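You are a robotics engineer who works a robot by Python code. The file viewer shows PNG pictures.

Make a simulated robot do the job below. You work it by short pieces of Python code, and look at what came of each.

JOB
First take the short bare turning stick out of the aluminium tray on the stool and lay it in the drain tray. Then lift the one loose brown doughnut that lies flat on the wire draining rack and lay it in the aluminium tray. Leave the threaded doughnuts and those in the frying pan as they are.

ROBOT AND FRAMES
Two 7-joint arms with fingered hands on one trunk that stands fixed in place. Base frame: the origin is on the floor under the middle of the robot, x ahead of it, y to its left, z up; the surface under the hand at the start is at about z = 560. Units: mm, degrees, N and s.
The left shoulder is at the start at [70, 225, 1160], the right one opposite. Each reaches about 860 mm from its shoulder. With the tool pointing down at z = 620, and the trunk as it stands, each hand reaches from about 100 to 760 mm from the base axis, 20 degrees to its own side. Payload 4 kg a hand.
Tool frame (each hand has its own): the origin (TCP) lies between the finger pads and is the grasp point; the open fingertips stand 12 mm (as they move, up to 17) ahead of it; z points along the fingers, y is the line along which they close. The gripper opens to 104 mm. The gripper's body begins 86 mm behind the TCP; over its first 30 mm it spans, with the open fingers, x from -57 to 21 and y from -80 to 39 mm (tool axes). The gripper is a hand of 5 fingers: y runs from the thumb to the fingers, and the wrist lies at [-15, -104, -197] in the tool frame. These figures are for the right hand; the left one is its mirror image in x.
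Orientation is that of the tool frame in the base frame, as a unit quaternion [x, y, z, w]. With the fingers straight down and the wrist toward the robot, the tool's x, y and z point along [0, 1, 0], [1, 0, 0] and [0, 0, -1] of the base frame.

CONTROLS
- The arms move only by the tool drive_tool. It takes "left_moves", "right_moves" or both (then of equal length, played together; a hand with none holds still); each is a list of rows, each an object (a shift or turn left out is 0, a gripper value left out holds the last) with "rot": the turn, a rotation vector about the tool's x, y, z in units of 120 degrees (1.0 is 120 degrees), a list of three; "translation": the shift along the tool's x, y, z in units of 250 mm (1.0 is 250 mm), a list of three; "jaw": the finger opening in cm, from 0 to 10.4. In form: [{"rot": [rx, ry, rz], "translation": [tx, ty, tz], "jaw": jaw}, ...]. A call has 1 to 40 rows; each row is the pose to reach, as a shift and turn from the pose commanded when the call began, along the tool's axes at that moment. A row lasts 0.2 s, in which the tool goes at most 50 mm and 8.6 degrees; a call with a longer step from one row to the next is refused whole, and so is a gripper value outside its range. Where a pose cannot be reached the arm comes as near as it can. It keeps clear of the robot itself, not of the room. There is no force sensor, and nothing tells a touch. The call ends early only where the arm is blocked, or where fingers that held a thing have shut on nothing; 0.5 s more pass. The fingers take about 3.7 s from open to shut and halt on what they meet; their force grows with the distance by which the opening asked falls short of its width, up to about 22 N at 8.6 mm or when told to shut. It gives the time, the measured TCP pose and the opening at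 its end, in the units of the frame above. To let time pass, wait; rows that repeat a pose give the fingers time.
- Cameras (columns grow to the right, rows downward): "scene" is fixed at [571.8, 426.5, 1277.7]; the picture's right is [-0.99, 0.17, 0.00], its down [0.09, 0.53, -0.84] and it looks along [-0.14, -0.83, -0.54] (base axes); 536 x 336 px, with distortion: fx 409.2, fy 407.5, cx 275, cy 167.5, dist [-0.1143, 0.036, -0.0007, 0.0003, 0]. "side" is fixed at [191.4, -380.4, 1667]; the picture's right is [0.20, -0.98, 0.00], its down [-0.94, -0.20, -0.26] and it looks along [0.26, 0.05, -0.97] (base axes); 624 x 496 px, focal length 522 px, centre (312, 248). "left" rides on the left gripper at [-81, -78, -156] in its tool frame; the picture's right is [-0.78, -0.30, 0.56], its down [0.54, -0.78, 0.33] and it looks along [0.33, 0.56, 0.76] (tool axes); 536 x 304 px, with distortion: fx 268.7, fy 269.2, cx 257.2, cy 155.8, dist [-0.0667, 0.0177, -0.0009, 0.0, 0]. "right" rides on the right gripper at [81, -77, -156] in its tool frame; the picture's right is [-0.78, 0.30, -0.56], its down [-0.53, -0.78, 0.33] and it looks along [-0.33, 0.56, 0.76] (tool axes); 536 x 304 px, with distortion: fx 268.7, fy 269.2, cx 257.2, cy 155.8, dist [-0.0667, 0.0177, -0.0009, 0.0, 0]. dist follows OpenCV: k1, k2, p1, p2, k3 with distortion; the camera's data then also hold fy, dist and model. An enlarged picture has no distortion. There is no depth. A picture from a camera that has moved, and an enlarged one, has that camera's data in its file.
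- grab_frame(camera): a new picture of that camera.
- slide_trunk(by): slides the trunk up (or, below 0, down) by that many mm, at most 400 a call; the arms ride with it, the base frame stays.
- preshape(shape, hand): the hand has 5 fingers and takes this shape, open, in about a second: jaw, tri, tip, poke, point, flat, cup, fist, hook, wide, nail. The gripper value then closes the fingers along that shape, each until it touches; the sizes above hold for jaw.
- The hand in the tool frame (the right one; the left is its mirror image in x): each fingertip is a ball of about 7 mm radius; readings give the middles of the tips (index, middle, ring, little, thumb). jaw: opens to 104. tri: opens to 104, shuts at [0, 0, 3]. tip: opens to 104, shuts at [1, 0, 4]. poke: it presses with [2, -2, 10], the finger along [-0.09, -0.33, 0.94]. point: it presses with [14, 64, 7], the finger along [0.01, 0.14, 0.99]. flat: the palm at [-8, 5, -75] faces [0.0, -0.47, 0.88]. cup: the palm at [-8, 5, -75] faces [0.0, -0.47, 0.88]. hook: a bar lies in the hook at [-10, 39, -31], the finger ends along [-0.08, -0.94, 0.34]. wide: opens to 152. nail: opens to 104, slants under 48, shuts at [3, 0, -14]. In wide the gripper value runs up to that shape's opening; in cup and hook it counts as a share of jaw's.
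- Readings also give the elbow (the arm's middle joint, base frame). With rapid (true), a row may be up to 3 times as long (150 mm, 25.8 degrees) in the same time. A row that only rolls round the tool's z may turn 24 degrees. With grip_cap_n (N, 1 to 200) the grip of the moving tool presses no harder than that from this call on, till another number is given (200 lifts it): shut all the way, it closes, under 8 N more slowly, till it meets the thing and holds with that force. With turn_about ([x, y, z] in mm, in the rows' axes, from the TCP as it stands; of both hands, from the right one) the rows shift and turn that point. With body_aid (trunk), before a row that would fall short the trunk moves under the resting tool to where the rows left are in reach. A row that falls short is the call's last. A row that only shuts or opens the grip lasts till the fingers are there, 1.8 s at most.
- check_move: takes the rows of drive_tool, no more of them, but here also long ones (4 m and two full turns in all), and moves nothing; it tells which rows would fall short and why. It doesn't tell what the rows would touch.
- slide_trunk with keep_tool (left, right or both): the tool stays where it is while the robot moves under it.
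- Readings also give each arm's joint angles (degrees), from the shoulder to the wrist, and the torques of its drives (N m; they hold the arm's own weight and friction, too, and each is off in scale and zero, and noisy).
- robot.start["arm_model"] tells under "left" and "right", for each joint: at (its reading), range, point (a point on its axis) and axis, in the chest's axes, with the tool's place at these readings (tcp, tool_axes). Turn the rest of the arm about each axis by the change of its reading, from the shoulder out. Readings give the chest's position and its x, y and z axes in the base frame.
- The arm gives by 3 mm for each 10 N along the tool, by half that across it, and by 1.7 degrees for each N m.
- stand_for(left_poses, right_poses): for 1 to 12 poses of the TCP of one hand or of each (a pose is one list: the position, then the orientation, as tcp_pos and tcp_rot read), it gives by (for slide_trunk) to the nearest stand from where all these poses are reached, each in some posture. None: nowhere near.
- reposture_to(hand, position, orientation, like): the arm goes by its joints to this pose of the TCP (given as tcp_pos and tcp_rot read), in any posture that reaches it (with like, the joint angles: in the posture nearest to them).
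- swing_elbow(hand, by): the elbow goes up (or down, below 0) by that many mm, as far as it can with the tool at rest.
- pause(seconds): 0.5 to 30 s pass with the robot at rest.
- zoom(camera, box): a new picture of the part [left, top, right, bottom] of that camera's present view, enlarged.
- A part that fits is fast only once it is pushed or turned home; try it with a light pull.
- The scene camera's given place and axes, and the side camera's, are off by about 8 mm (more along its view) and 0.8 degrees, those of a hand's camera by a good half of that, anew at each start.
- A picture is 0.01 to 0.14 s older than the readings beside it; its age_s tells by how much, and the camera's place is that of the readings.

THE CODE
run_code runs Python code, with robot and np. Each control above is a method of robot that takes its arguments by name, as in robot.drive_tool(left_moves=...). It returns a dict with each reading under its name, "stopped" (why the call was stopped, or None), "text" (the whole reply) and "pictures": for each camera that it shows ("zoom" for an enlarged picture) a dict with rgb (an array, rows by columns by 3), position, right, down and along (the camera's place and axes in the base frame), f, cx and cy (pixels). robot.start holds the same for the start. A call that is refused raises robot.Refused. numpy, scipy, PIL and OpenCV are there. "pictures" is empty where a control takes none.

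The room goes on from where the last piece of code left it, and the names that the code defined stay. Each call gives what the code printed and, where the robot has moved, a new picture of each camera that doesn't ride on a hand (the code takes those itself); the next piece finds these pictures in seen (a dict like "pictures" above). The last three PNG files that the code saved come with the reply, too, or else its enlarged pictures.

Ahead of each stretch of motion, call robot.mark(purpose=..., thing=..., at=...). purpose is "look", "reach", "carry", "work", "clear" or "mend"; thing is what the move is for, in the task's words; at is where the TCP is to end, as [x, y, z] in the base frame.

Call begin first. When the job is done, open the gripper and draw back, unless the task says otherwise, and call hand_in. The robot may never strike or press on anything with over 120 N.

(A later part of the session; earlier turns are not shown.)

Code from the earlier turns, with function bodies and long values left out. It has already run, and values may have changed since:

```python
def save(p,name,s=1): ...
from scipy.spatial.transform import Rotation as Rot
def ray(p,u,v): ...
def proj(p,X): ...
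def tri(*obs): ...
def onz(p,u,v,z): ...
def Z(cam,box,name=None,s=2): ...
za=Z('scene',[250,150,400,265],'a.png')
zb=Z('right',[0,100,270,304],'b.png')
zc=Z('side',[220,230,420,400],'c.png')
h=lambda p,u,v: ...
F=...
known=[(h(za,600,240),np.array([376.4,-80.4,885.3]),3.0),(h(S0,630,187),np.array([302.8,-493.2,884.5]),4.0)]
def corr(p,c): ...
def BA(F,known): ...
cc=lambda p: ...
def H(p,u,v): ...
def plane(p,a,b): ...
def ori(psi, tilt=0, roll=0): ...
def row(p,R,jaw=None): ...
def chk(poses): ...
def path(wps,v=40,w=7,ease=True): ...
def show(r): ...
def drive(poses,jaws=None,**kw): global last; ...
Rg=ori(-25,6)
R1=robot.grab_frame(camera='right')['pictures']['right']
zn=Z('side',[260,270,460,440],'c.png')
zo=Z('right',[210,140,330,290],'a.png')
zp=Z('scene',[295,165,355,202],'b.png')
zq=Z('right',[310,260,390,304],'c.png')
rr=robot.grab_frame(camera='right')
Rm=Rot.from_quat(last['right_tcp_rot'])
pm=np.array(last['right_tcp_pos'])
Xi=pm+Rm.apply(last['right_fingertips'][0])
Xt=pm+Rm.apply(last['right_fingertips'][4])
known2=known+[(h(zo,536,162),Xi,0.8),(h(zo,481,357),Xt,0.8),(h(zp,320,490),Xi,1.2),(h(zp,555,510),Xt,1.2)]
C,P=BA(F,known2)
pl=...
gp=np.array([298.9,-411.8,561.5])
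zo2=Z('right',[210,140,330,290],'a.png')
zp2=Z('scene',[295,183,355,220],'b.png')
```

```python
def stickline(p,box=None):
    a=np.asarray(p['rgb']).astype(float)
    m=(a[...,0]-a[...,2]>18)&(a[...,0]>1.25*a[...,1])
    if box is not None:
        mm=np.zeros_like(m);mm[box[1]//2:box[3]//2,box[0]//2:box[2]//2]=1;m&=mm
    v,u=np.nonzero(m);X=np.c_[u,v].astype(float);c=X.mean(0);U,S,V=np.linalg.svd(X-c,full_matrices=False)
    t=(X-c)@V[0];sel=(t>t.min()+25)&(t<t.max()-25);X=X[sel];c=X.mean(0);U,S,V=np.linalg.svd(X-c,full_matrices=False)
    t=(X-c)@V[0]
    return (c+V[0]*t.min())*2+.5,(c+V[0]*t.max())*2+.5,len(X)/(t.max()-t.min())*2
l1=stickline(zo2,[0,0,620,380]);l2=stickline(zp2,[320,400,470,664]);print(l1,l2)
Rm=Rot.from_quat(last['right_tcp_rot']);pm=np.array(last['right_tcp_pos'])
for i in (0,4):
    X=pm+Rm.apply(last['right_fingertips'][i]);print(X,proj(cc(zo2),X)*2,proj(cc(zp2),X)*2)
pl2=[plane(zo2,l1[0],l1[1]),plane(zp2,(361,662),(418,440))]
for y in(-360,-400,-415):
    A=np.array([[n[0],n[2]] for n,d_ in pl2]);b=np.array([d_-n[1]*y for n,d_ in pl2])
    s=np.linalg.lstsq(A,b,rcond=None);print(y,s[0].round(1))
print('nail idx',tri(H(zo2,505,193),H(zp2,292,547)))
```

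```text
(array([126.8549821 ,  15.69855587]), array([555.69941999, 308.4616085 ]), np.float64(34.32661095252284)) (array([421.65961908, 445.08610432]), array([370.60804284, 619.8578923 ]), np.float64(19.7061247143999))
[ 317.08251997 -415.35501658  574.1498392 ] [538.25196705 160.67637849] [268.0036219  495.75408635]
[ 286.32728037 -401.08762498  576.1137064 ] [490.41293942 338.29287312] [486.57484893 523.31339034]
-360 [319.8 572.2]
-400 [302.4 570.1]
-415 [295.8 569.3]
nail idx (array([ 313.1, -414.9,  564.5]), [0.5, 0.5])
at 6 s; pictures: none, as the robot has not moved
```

```python
gp=np.array([298.5,-411.6,559.0])
r=drive([(gp,Rg)])
zo3=Z('right',[210,140,330,290],'a.png');zo3['cam']='right'
zp3=Z('scene',[295,190,355,227],'b.png');zp3['cam']='scene'
```

```text
stopped None t 6.2 tcp [298.0, -409.2, 559.9] err [-0.5  2.4  0.9] rot err [-0.08 -0.04  0.2 ] w 18.6
 tips [[2.9, 17.1, -13.2], [-8.6, -4.1, -46.4], [-24.9, -6.6, -54.4], [-37.0, -8.2, -60.3], [2.6, -16.8, -15.2]]
 q [-30.5, 12.7, 12.5, 99.1, -3.9, -38.4, 25.8] tau [-0.45, 4.01, 2.37, 4.56, -0.2, 0.44, -0.12] elbow [-75.1, -302.8, 871.6] chest [-0.5, -0.9, 1158.5] left [434.4, -80.5, 887.2]
at 6 s; pictures: scene, side, a.png, b.png
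```

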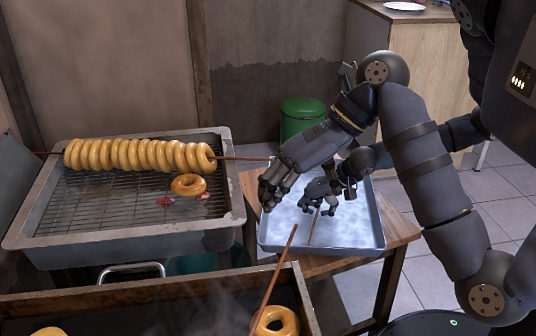

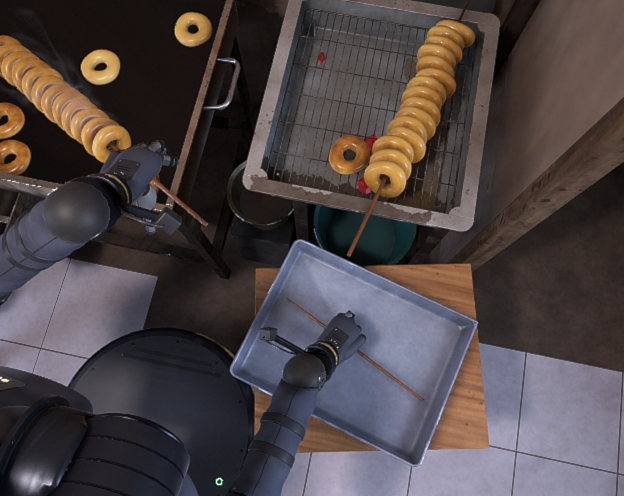

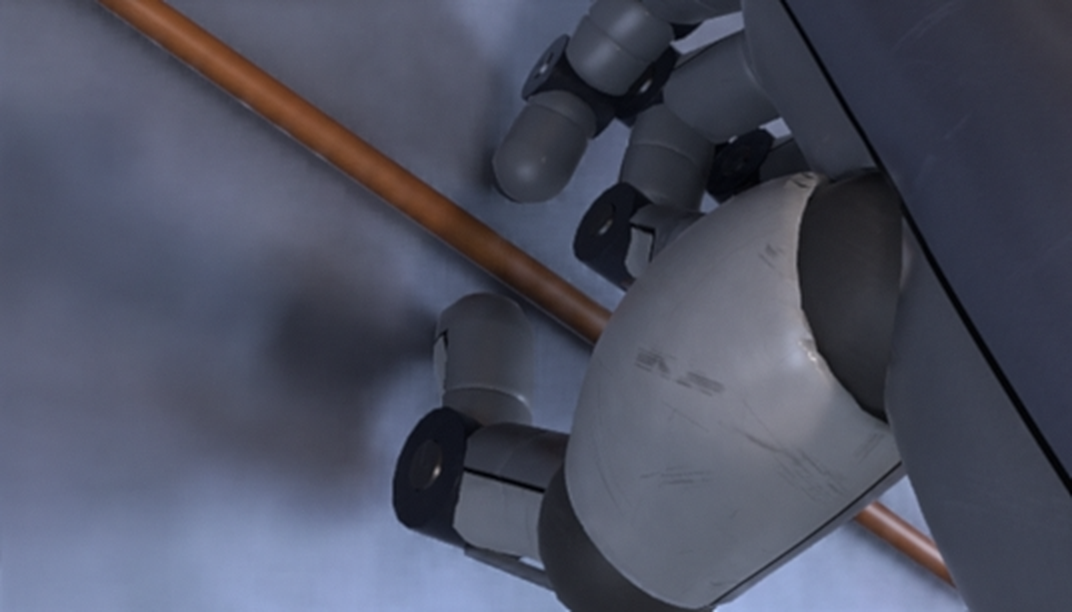

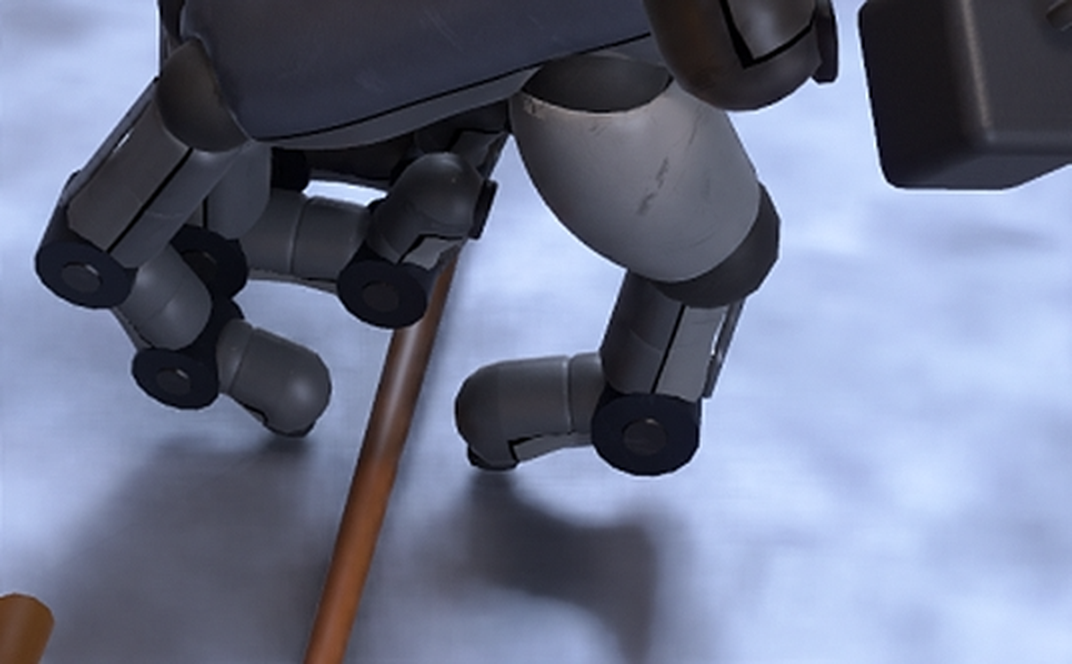

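```python
r=drive([(gp,Rg)],[0],grip_cap_n=5)
zo4=Z('right',[210,140,330,290],'a.png');zo4['cam']='right'
zp4=Z('scene',[295,190,355,227],'b.png');zp4['cam']='scene'
```

```text
stopped None t 7.5 tcp [298.2, -409.6, 559.7] err [-0.3  2.   0.7] rot err [-0.1  -0.04 -0.05] w 2.2
 tips [[3.6, 4.6, -14.0], [-9.2, -3.7, -49.2], [-24.8, -6.8, -57.4], [-36.0, -8.4, -63.9], [3.6, -12.3, -15.4]]
 q [-30.4, 12.7, 12.5, 99.1, -3.8, -38.3, 25.7] tau [-0.29, 3.3, 1.91, 4.66, -0.24, 0.4, 0.04] elbow [-75.1, -302.8, 871.6] chest [-0.4, -0.9, 1158.5] left [434.5, -80.5, 887.2]
at 7 s; pictures: scene, side, a.png, b.png
```

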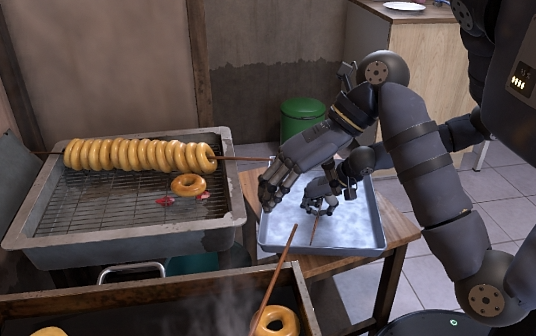

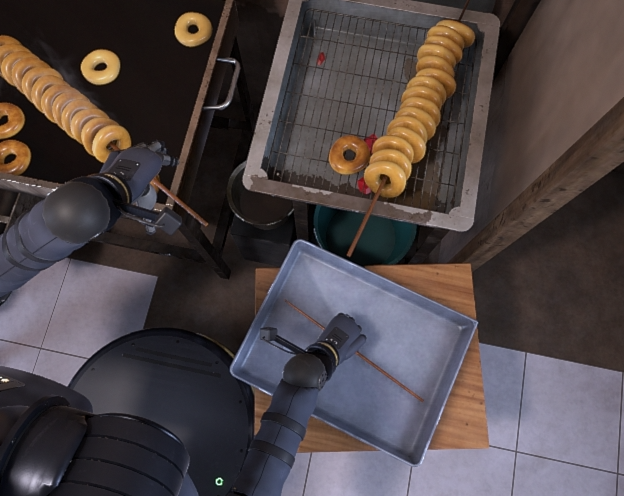

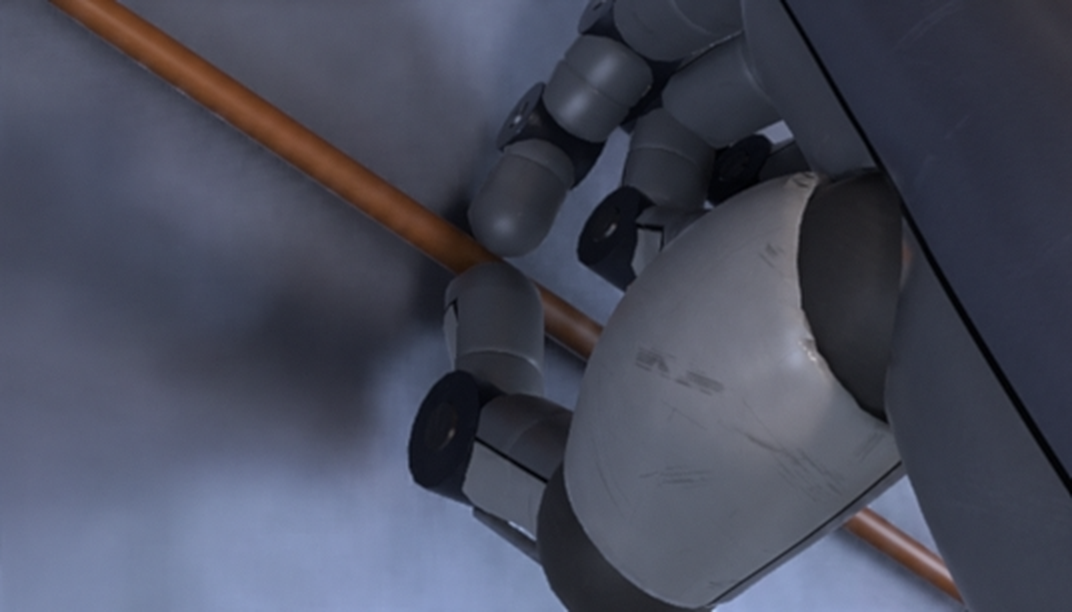

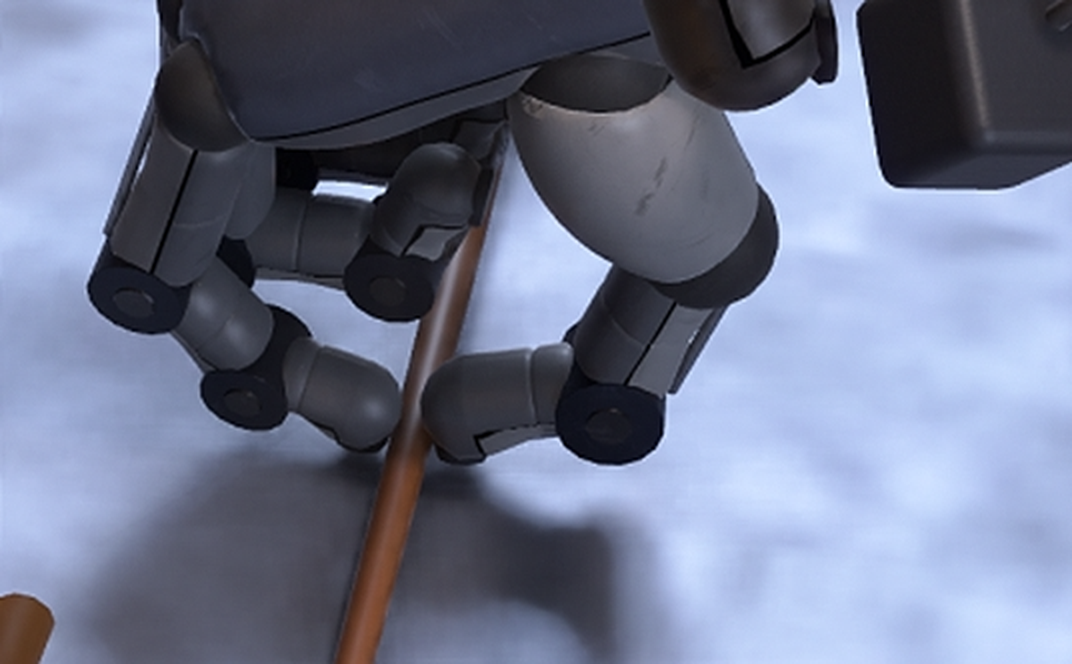

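```python
robot.mark(purpose='carry',thing='short bare turning stick',at=[692.,-300.,716.])
r=drive([(gp+[0,0,dz],Rg) for dz in (4,11,19,27,35,42)])
R2=robot.grab_frame(camera='right')['pictures']['right'];R2['cam']='right';save(R2,'a.png',2)
zm2=Z('scene',[280,165,380,255],'b.png');zm2['cam']='scene'
zo5=Z('right',[210,140,330,290],'c.png');zo5['cam']='right'
```

```text
stopped None t 9.0 tcp [299.3, -411.6, 601.5] err [0.8 0.  0.5] rot err [-0.1  -0.04 -0.05] w 0.2
 tips [[4.0, 5.7, -13.3], [-9.7, -3.1, -57.8], [-24.9, -5.3, -63.0], [-37.7, -5.9, -69.2], [2.0, -10.7, -14.5]]
 q [-33.2, 14.3, 13.8, 108.0, -1.2, -44.9, 25.1] tau [-0.9, 4.14, 2.53, 4.58, -0.24, 0.34, 0.0] elbow [-86.6, -310.5, 883.4] chest [-0.5, -0.9, 1158.5] left [434.4, -80.5, 887.2]
at 9 s; pictures: scene, side, a.png, b.png, c.png
```

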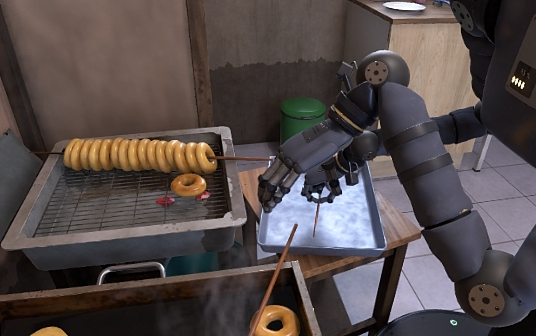

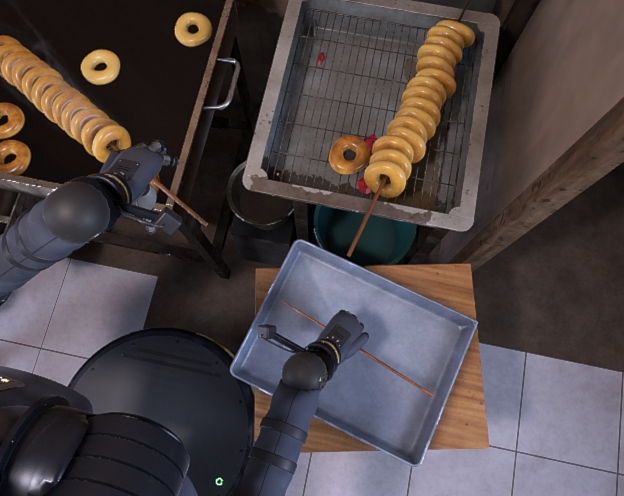

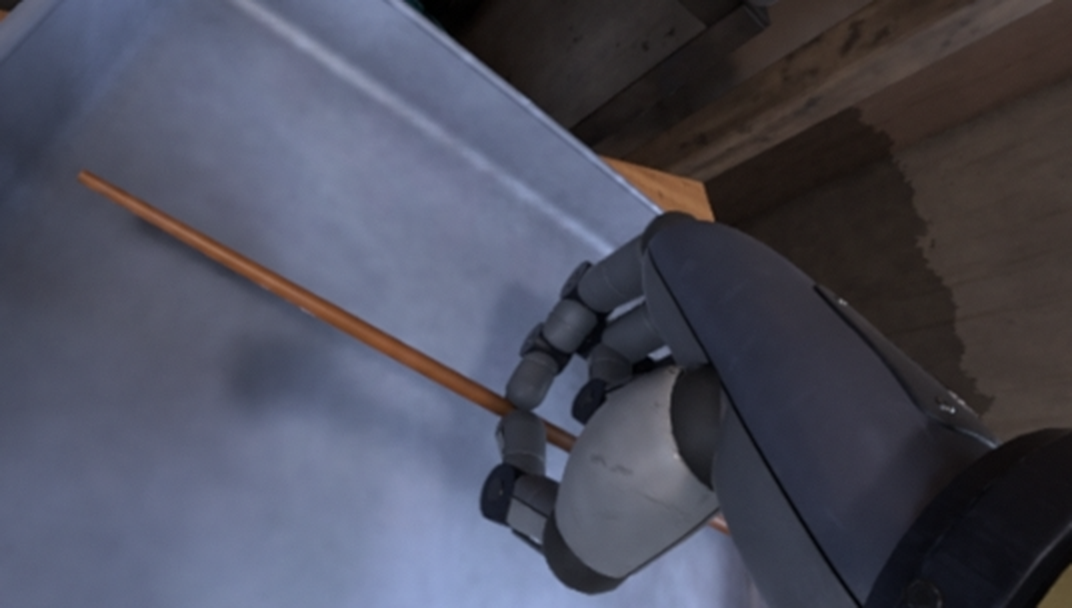

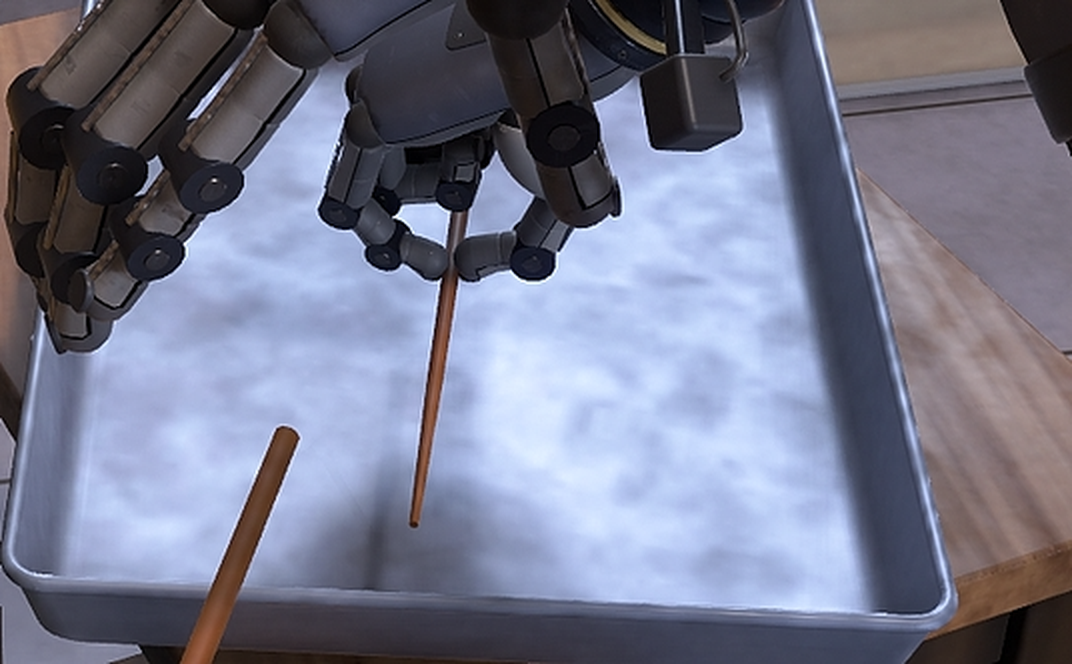

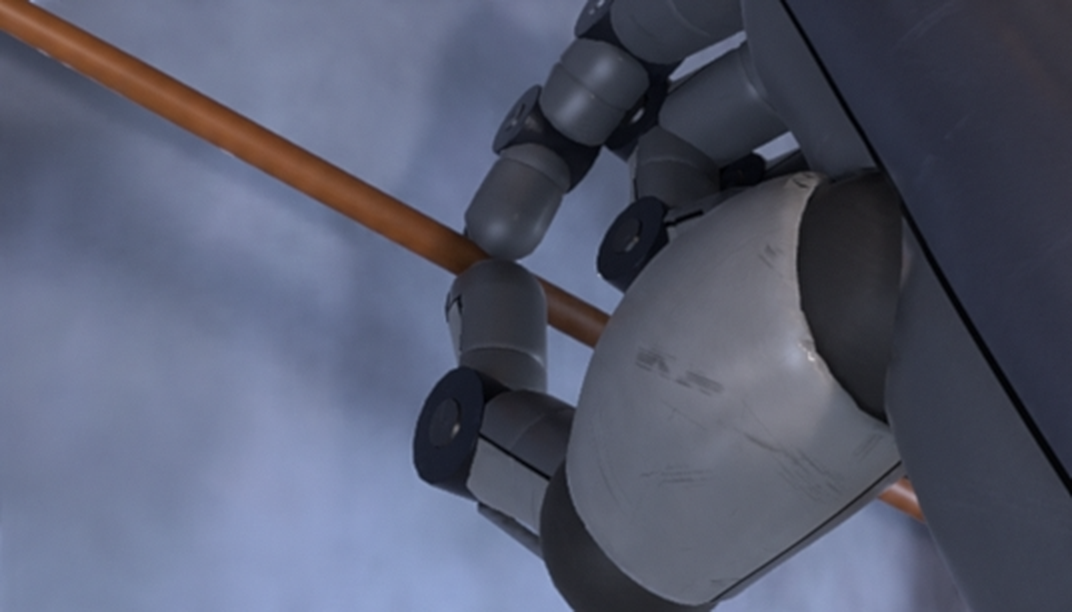

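```python
zn2=Z('side',[260,270,460,440],'c.png');zn2['cam']='side'
T=tri(H(R2,79,176),H(zm2,414,525));print(T)
Rm=Rot.from_quat(last['right_tcp_rot']);pm=np.array(last['right_tcp_pos'])
print('tip in tool',Rm.inv().apply(T[0]-pm))
pl2=[plane(zo5,(0,17),(600,330)),plane(zm2,(414,525),(459,215))]
pts=[]
for y in(-290,-410):
    A=np.array([[n[0],n[2]] for n,d_ in pl2]);b=np.array([d_-n[1]*y for n,d_ in pl2])
    s=np.linalg.lstsq(A,b,rcond=None)[0];pts.append(np.array([s[0],y,s[1]]));print(pts[-1],Rm.inv().apply(pts[-1]-pm))
dd=pts[1]-pts[0];dd/=np.linalg.norm(dd);B=T[0]+350*dd;print(B,proj(cc(zn2),B)*2,proj(cc(zn2),T[0])*2)
```

```text
(array([ 344.3, -278.7,  605.7]), [0.2, 0.2])
tip in tool [138.263647   -15.22559019 -18.87843537]
[ 340.04053203 -290.          603.90856039] [126.47678863 -14.32616372 -15.82830013]
[ 295.79148217 -410.          610.44403554] [-0.97019509 -3.84188429 -8.89742185]
[ 223.36808701 -606.65799244  623.56134423] [1051.5681798   724.05396262] [161.42208578 176.15305452]
at 9 s; pictures: c.png
```

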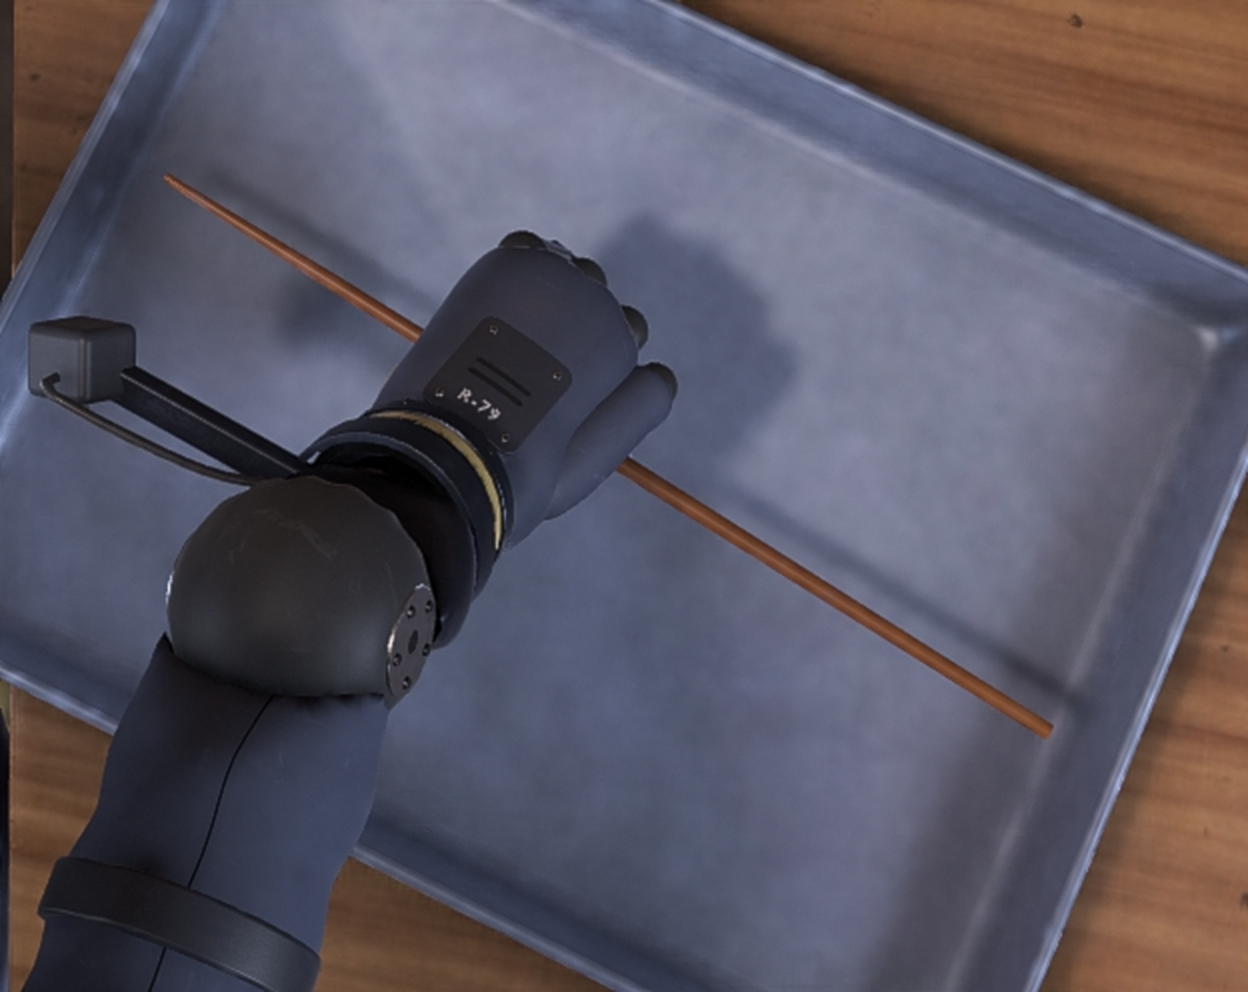

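```python
tipT=np.array([138.3,-15.2,-18.5]);midT=np.array([-1,-3.8,-9.]);uT=(midT-tipT)/np.linalg.norm(midT-tipT);buttT=tipT+350*uT
Rp=ori(62.8,4.5)
pp=np.array([563,-229,0])-Rp.apply(tipT);pp[2]=717
print('place',pp,'tip',pp+Rp.apply(tipT),'butt',pp+Rp.apply(buttT),'knuckle gap',np.linalg.norm((pp+Rp.apply([0,-50,-15]))[:2]-P['donut'][:2])-42,'wrist',np.linalg.norm(pp+Rp.apply([-15,-104,-197])-[70,-225,1159]))
wps=[([308,-406,720],ori(-24,6)),([352,-388,825],ori(-10,5)),([500,-335,858],ori(27,4.5)),([660,-285,835],ori(58,4.5)),(pp+[0,0,55],Rp)]
ps=path(wps,v=27,w=5)
print(len(ps));print(chk(ps+[(pp,Rp)]))
for p,R in ps[::2]: print(p.round(),(p+R.apply(tipT)).round(),(p+R.apply(buttT)).round())
```

```text
place [ 693.86596747 -279.16611319  717.        ] tip [ 563.         -229.          724.59207773] butt [ 886.2654357  -363.11255412  728.23637559] knuckle gap 12.567616998199327 wrist 642.5170702149303
28
every row is in reach
right fingertips at the last pose, as now bent (base frame): [[692.0, -272.0, 731.0], [697.0, -283.0, 775.0], [709.0, -292.0, 783.0], [719.0, -298.0, 790.0], [686.0, -287.0, 733.0]]
[ 299. -412.  610.] [ 344. -279.  614.] [ 222. -607.  627.]
[ 301. -410.  654.] [ 345. -277.  658.] [ 225. -606.  670.]
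[ 306. -407.  706.] [ 349. -274.  710.] [ 232. -603.  723.]
[ 316. -402.  758.] [ 354. -267.  762.] [ 252. -601.  774.]
[ 336. -394.  806.] [ 358. -256.  812.] [ 295. -600.  820.]
[ 368. -382.  833.] [ 366. -242.  840.] [ 362. -591.  846.]
[ 405. -368.  846.] [ 379. -230.  853.] [ 435. -576.  858.]
[ 445. -354.  854.] [ 396. -223.  861.] [ 509. -554.  866.]
[ 486. -340.  858.] [ 416. -218.  865.] [ 584. -526.  869.]
[ 532. -324.  857.] [ 442. -217.  865.] [ 659. -491.  868.]
[ 580. -308.  853.] [ 473. -218.  860.] [ 734. -451.  864.]
[ 630. -293.  844.] [ 510. -221.  852.] [ 805. -408.  855.]
[ 674. -282.  821.] [ 546. -226.  828.] [ 862. -375.  832.]
[ 691. -279.  780.] [ 561. -229.  788.] [ 883. -364.  792.]
at 9 s; pictures: scene, side
```

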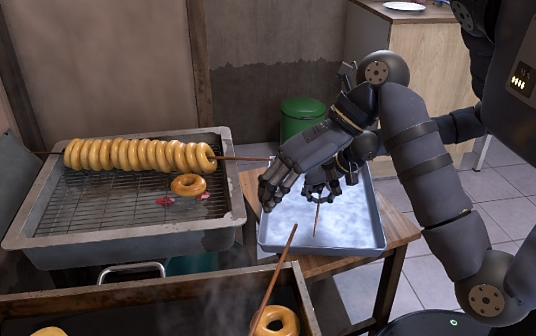

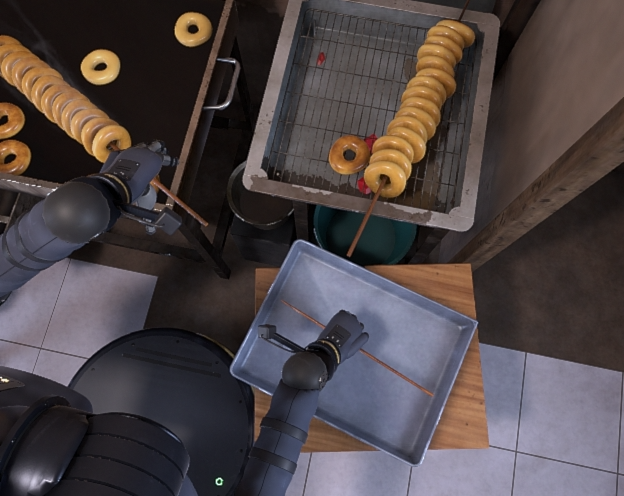

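```python
robot.mark(purpose='carry',thing='short bare turning stick',at=[float(a) for a in pp])
r=drive(ps)
R3=robot.grab_frame(camera='right')['pictures']['right'];R3['cam']='right';save(R3,'a.png',2)
zd2=Z('scene',[0,115,260,275],'b.png');zd2['cam']='scene'
zf2=Z('side',[230,0,510,265],'c.png');zf2['cam']='side'
```

```text
stopped None t 15.0 tcp [692.6, -277.6, 772.6] err [-1.3  1.6  0.6] rot err [ 0.31 -0.06 -0.11] w 0.2
 tips [[5.4, 5.0, -13.1], [-9.7, -3.1, -57.8], [-25.1, -4.4, -63.4], [-37.7, -5.9, -69.2], [3.9, -11.9, -15.0]]
 q [56.0, 21.3, -24.9, 35.0, 66.2, -71.0, -75.1] tau [19.24, 2.7, 2.34, 4.61, 0.64, 0.23, 0.06] elbow [336.8, -338.2, 1000.3] chest [-0.2, -0.8, 1158.8] left [434.7, -80.4, 887.1]
at 15 s; pictures: scene, side, a.png, b.png, c.png
```

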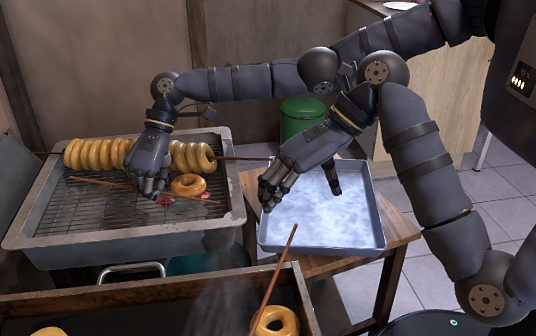

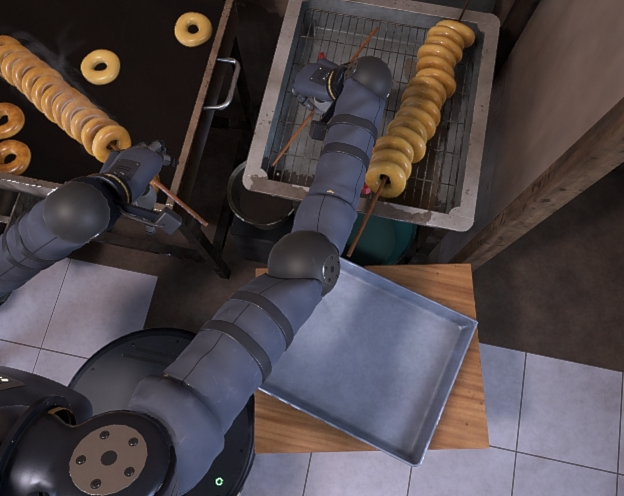

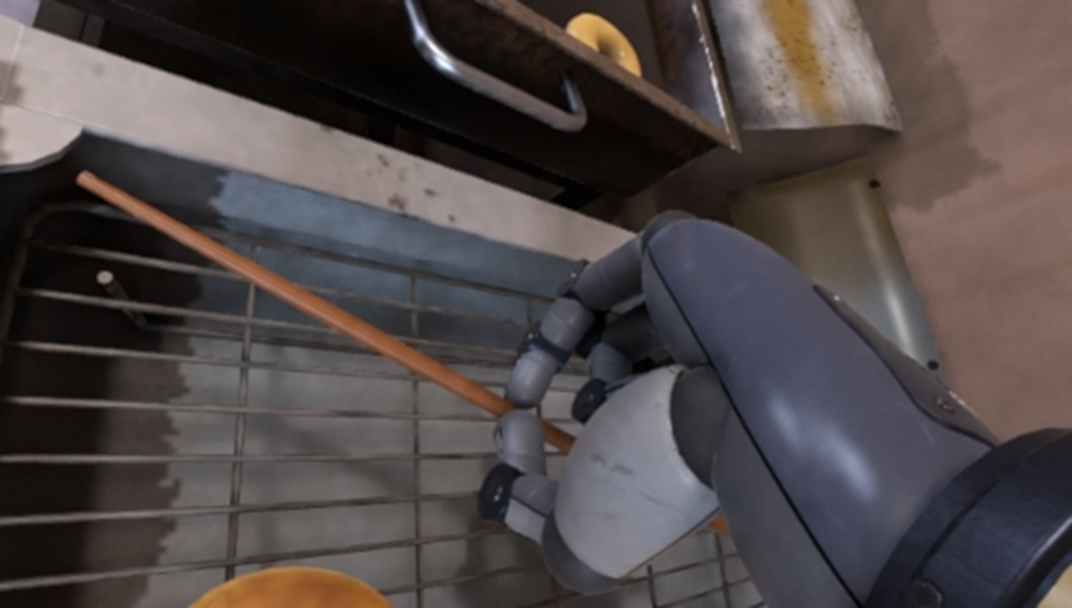

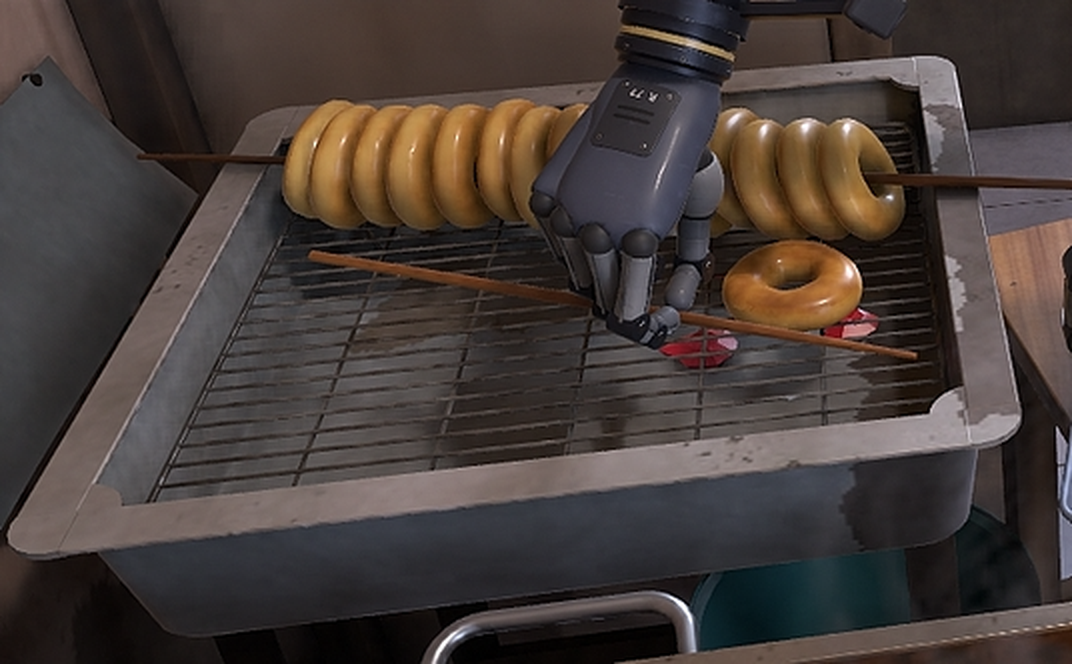

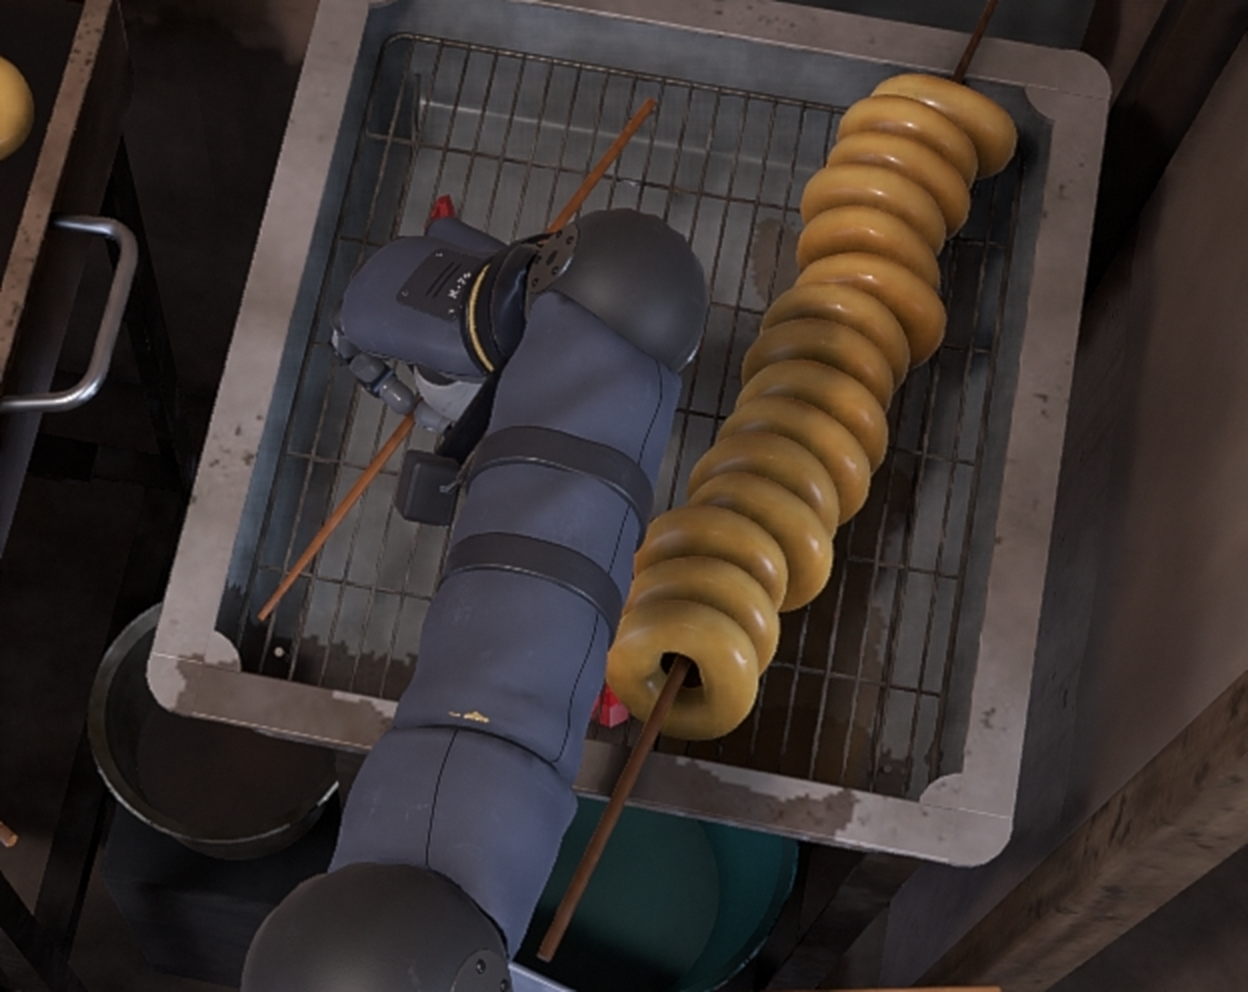

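```python
print('tip',tri(H(zd2,916,356),H(zf2,262,618),H(R3,79,176)))
print('butt',tri(H(zd2,309,256),H(zf2,653,102)))
print('notch',tri(H(zd2,929,413),H(zf2,214,630),H(R3,83,126)))
print('foot',tri(H(zf2,279,652),H(R3,105,277)))
for z in (718,721,724):
    print(z,[onz(*H(R3,u,v),z) for u,v in [(105,277),(255,240),(414,275),(238,458),(418,501),(30,245),(300,567)]])
    print('  ',[onz(*H(zf2,u,v),z) for u,v in [(279,652),(258,569),(289,455),(370,136),(600,66)]],[onz(*H(zd2,u,v),z) for u,v in[(153,498),(262,262),(296,483),(375,275)]])
```

```text
tip (array([ 561.5, -226.2,  776.5]), [0.4, 1.0, 0.9])
butt (array([ 887.5, -365.1,  780.3]), [0.5, 0.5])
notch (array([ 557.9, -201.1,  758.8]), [0.4, 0.9, 0.8])
foot (array([ 568.5, -229.9,  720.1]), [0.4, 0.4])
718 [array([ 568.6, -228.7,  718. ]), array([ 614.2, -204.5,  718. ]), array([ 683.8, -205.9,  718. ]), array([ 614.4, -287.2,  718. ]), array([ 683.5, -305.3,  718. ]), array([ 547.8, -221.8,  718. ]), array([ 636.8, -324.6,  718. ])]
   [array([ 569.1, -230. ,  718. ]), array([ 612.9, -208.8,  718. ]), array([ 681.1, -210.4,  718. ]), array([ 883.9, -211.9,  718. ]), array([ 954.9, -330.4,  718. ])] [array([ 948.9, -246.3,  718. ]), array([ 953.5, -461.6,  718. ]), array([ 880.8, -246.4,  718. ]), array([ 881.9, -435.9,  718. ])]
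721 [array([ 568.7, -229.8,  721. ]), array([ 613.6, -206. ,  721. ]), array([ 682.2, -207.3,  721. ]), array([ 613.8, -287.4,  721. ]), array([ 681.9, -305.3,  721. ]), array([ 548.2, -223. ,  721. ]), array([ 635.9, -324.3,  721. ])]
   [array([ 567.9, -230.4,  721. ]), array([ 611.5, -209.3,  721. ]), array([ 679.5, -210.9,  721. ]), array([ 881.7, -212.4,  721. ]), array([ 952.5, -330.5,  721. ])] [array([ 946.8, -242.7,  721. ]), array([ 951.4, -456.9,  721. ]), array([ 879.1, -242.8,  721. ]), array([ 880.3, -431.2,  721. ])]
724 [array([ 568.7, -230.9,  724. ]), array([ 613. , -207.4,  724. ]), array([ 680.6, -208.7,  724. ]), array([ 613.2, -287.7,  724. ]), array([ 680.3, -305.2,  724. ]), array([ 548.5, -224.2,  724. ]), array([ 635., -324.,  724.])]
   [array([ 566.7, -230.9,  724. ]), array([ 610.2, -209.9,  724. ]), array([ 678. , -211.4,  724. ]), array([ 879.5, -212.9,  724. ]), array([ 950. , -330.7,  724. ])] [array([ 944.8, -239.1,  724. ]), array([ 949.4, -452.1,  724. ]), array([ 877.4, -239.2,  724. ]), array([ 878.6, -426.6,  724. ])]
at 15 s; pictures: none, as the robot has not moved
```

```python
pp2=pp+[0,-1,1]
ps=path([(pp2,Rp)],v=14)
print(chk(ps))
r=drive(ps)
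R4=robot.grab_frame(camera='right')['pictures']['right'];R4['cam']='right';save(R4,'a.png',2)
zd3=Z('scene',[0,115,260,275],'b.png');zd3['cam']='scene'
zf3=Z('side',[230,0,510,265],'c.png');zf3['cam']='side'
```

```text
every row is in reach
right fingertips at the last pose, as now bent (base frame): [[691.0, -272.0, 731.0], [697.0, -284.0, 776.0], [709.0, -293.0, 785.0], [719.0, -299.0, 791.0], [685.0, -288.0, 734.0]]
stopped None t 16.7 tcp [695.3, -278.8, 721.0] err [1.4 1.4 3. ] rot err [ 0.17 -0.14  0.  ] w 0.2
 tips [[5.4, 5.0, -13.1], [-9.7, -3.1, -57.8], [-25.1, -4.4, -63.4], [-37.7, -5.9, -69.2], [3.9, -11.9, -15.0]]
 q [65.0, 13.9, -18.8, 4.8, 64.3, -62.2, -94.1] tau [18.64, 1.24, 0.71, 4.19, 0.41, -0.12, 0.03] elbow [372.5, -299.4, 1038.9] chest [0.0, -0.0, 1159.7] left [434.3, -80.2, 887.2]
at 17 s; pictures: scene, side, a.png, b.png, c.png
```

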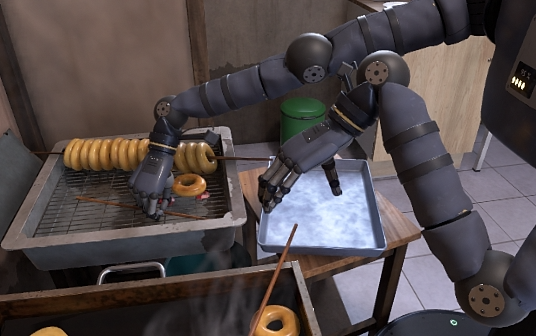

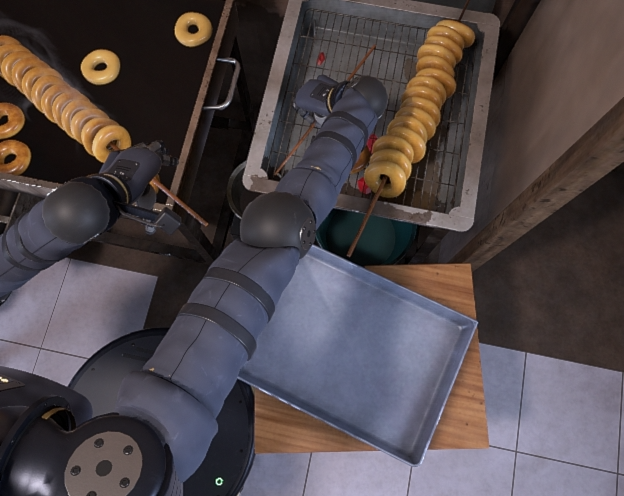

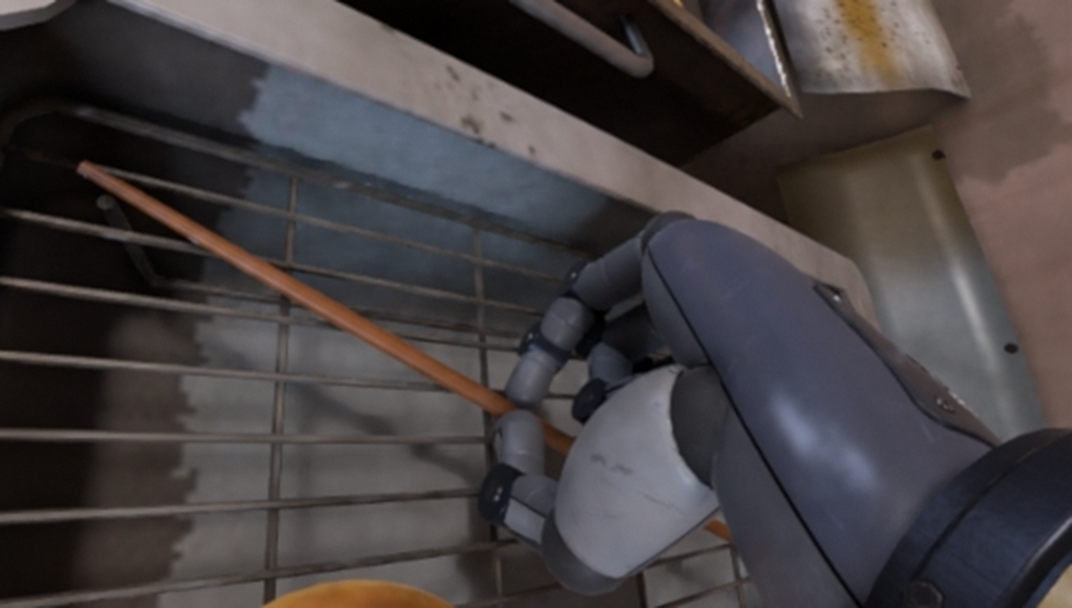

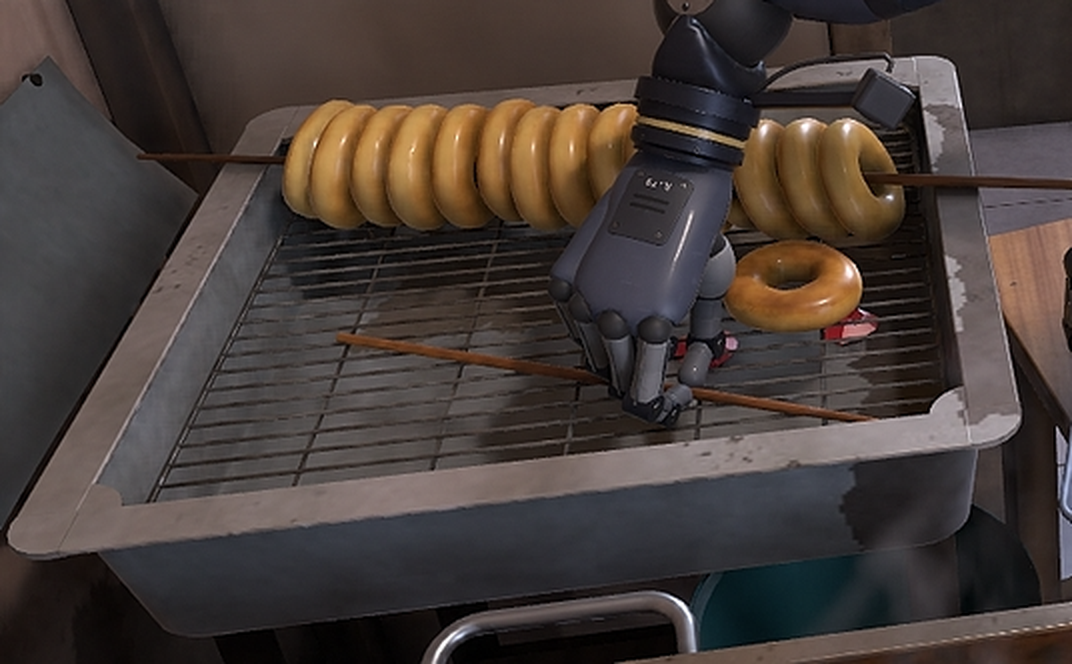

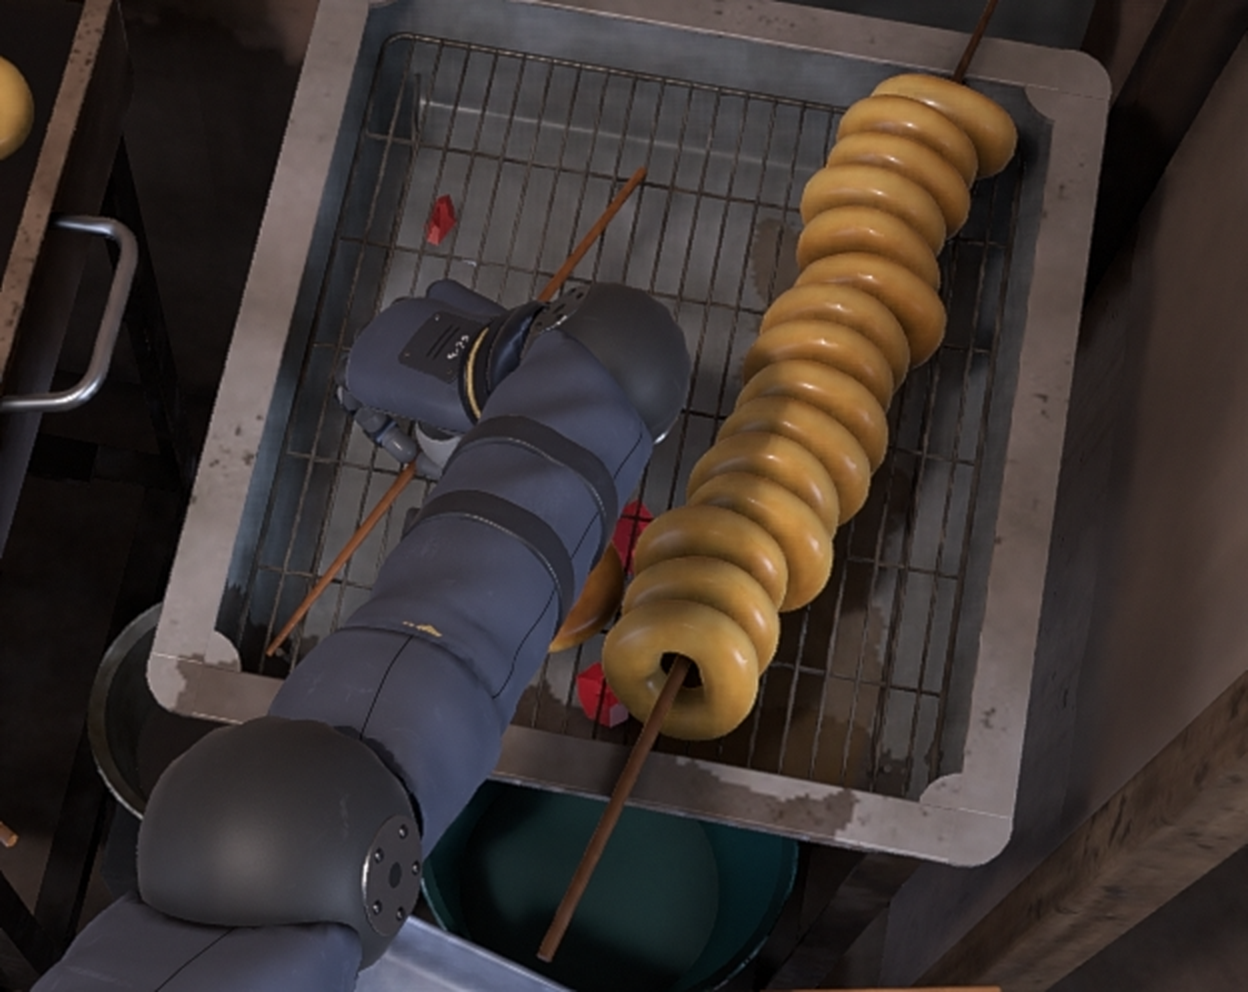

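```python
print('tip',tri(H(zf3,270,654),H(R4,81,166)),'butt',tri(H(zd3,337,338),H(zf3,643,171)))
Rd=ori(13,7)
dc=np.array([629.3,-359.3,735.5])
dg=np.array([dc[0],dc[1],740.5])+Rd.apply([1.8,0,0])*[1,1,0]
ps=path([(pp2+[-3,0,35],Rp),([672,-305,800],ori(47,5)),(dg+[0,0,75],Rd)],v=22,w=6)
print(len(ps),chk(ps+[(dg,Rd)]))
robot.mark(purpose='clear',thing='short bare turning stick',at=[float(a) for a in pp2+[-3,0,35]])
r=drive([(pp2,Rp)],[2.0])
R5=robot.grab_frame(camera='right')['pictures']['right'];R5['cam']='right';save(R5,'a.png',2)
zd4=Z('scene',[60,150,240,250],'b.png');zd4['cam']='scene'
```

```text
tip (array([ 562.9, -226.6,  731.1]), [1.4, 1.4]) butt (array([ 887.5, -366.1,  722.9]), [0.7, 0.7])
13 every row is in reach
right fingertips at the last pose, as now bent (base frame): [[632.0, -349.0, 754.0], [626.0, -359.0, 799.0], [628.0, -374.0, 808.0], [629.0, -386.0, 814.0], [616.0, -355.0, 756.0]]
stopped None t 18.2 tcp [693.5, -278.4, 720.7] err [-0.4  1.8  2.7] rot err [-0.02  0.02  0.01] w 27.2
 tips [[2.4, 22.1, -14.2], [-9.0, -4.5, -48.4], [-25.0, -6.8, -58.1], [-37.0, -8.0, -63.1], [3.2, -18.0, -15.0]]
 q [65.5, 13.7, -18.7, 3.6, 64.4, -62.0, -94.9] tau [19.5, 1.25, 0.45, 3.78, 0.35, 0.09, -0.01] elbow [373.3, -296.5, 1044.2] chest [0.0, -0.1, 1159.7] left [434.4, -80.4, 887.3]
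at 18 s; pictures: scene, side, a.png, b.png
```

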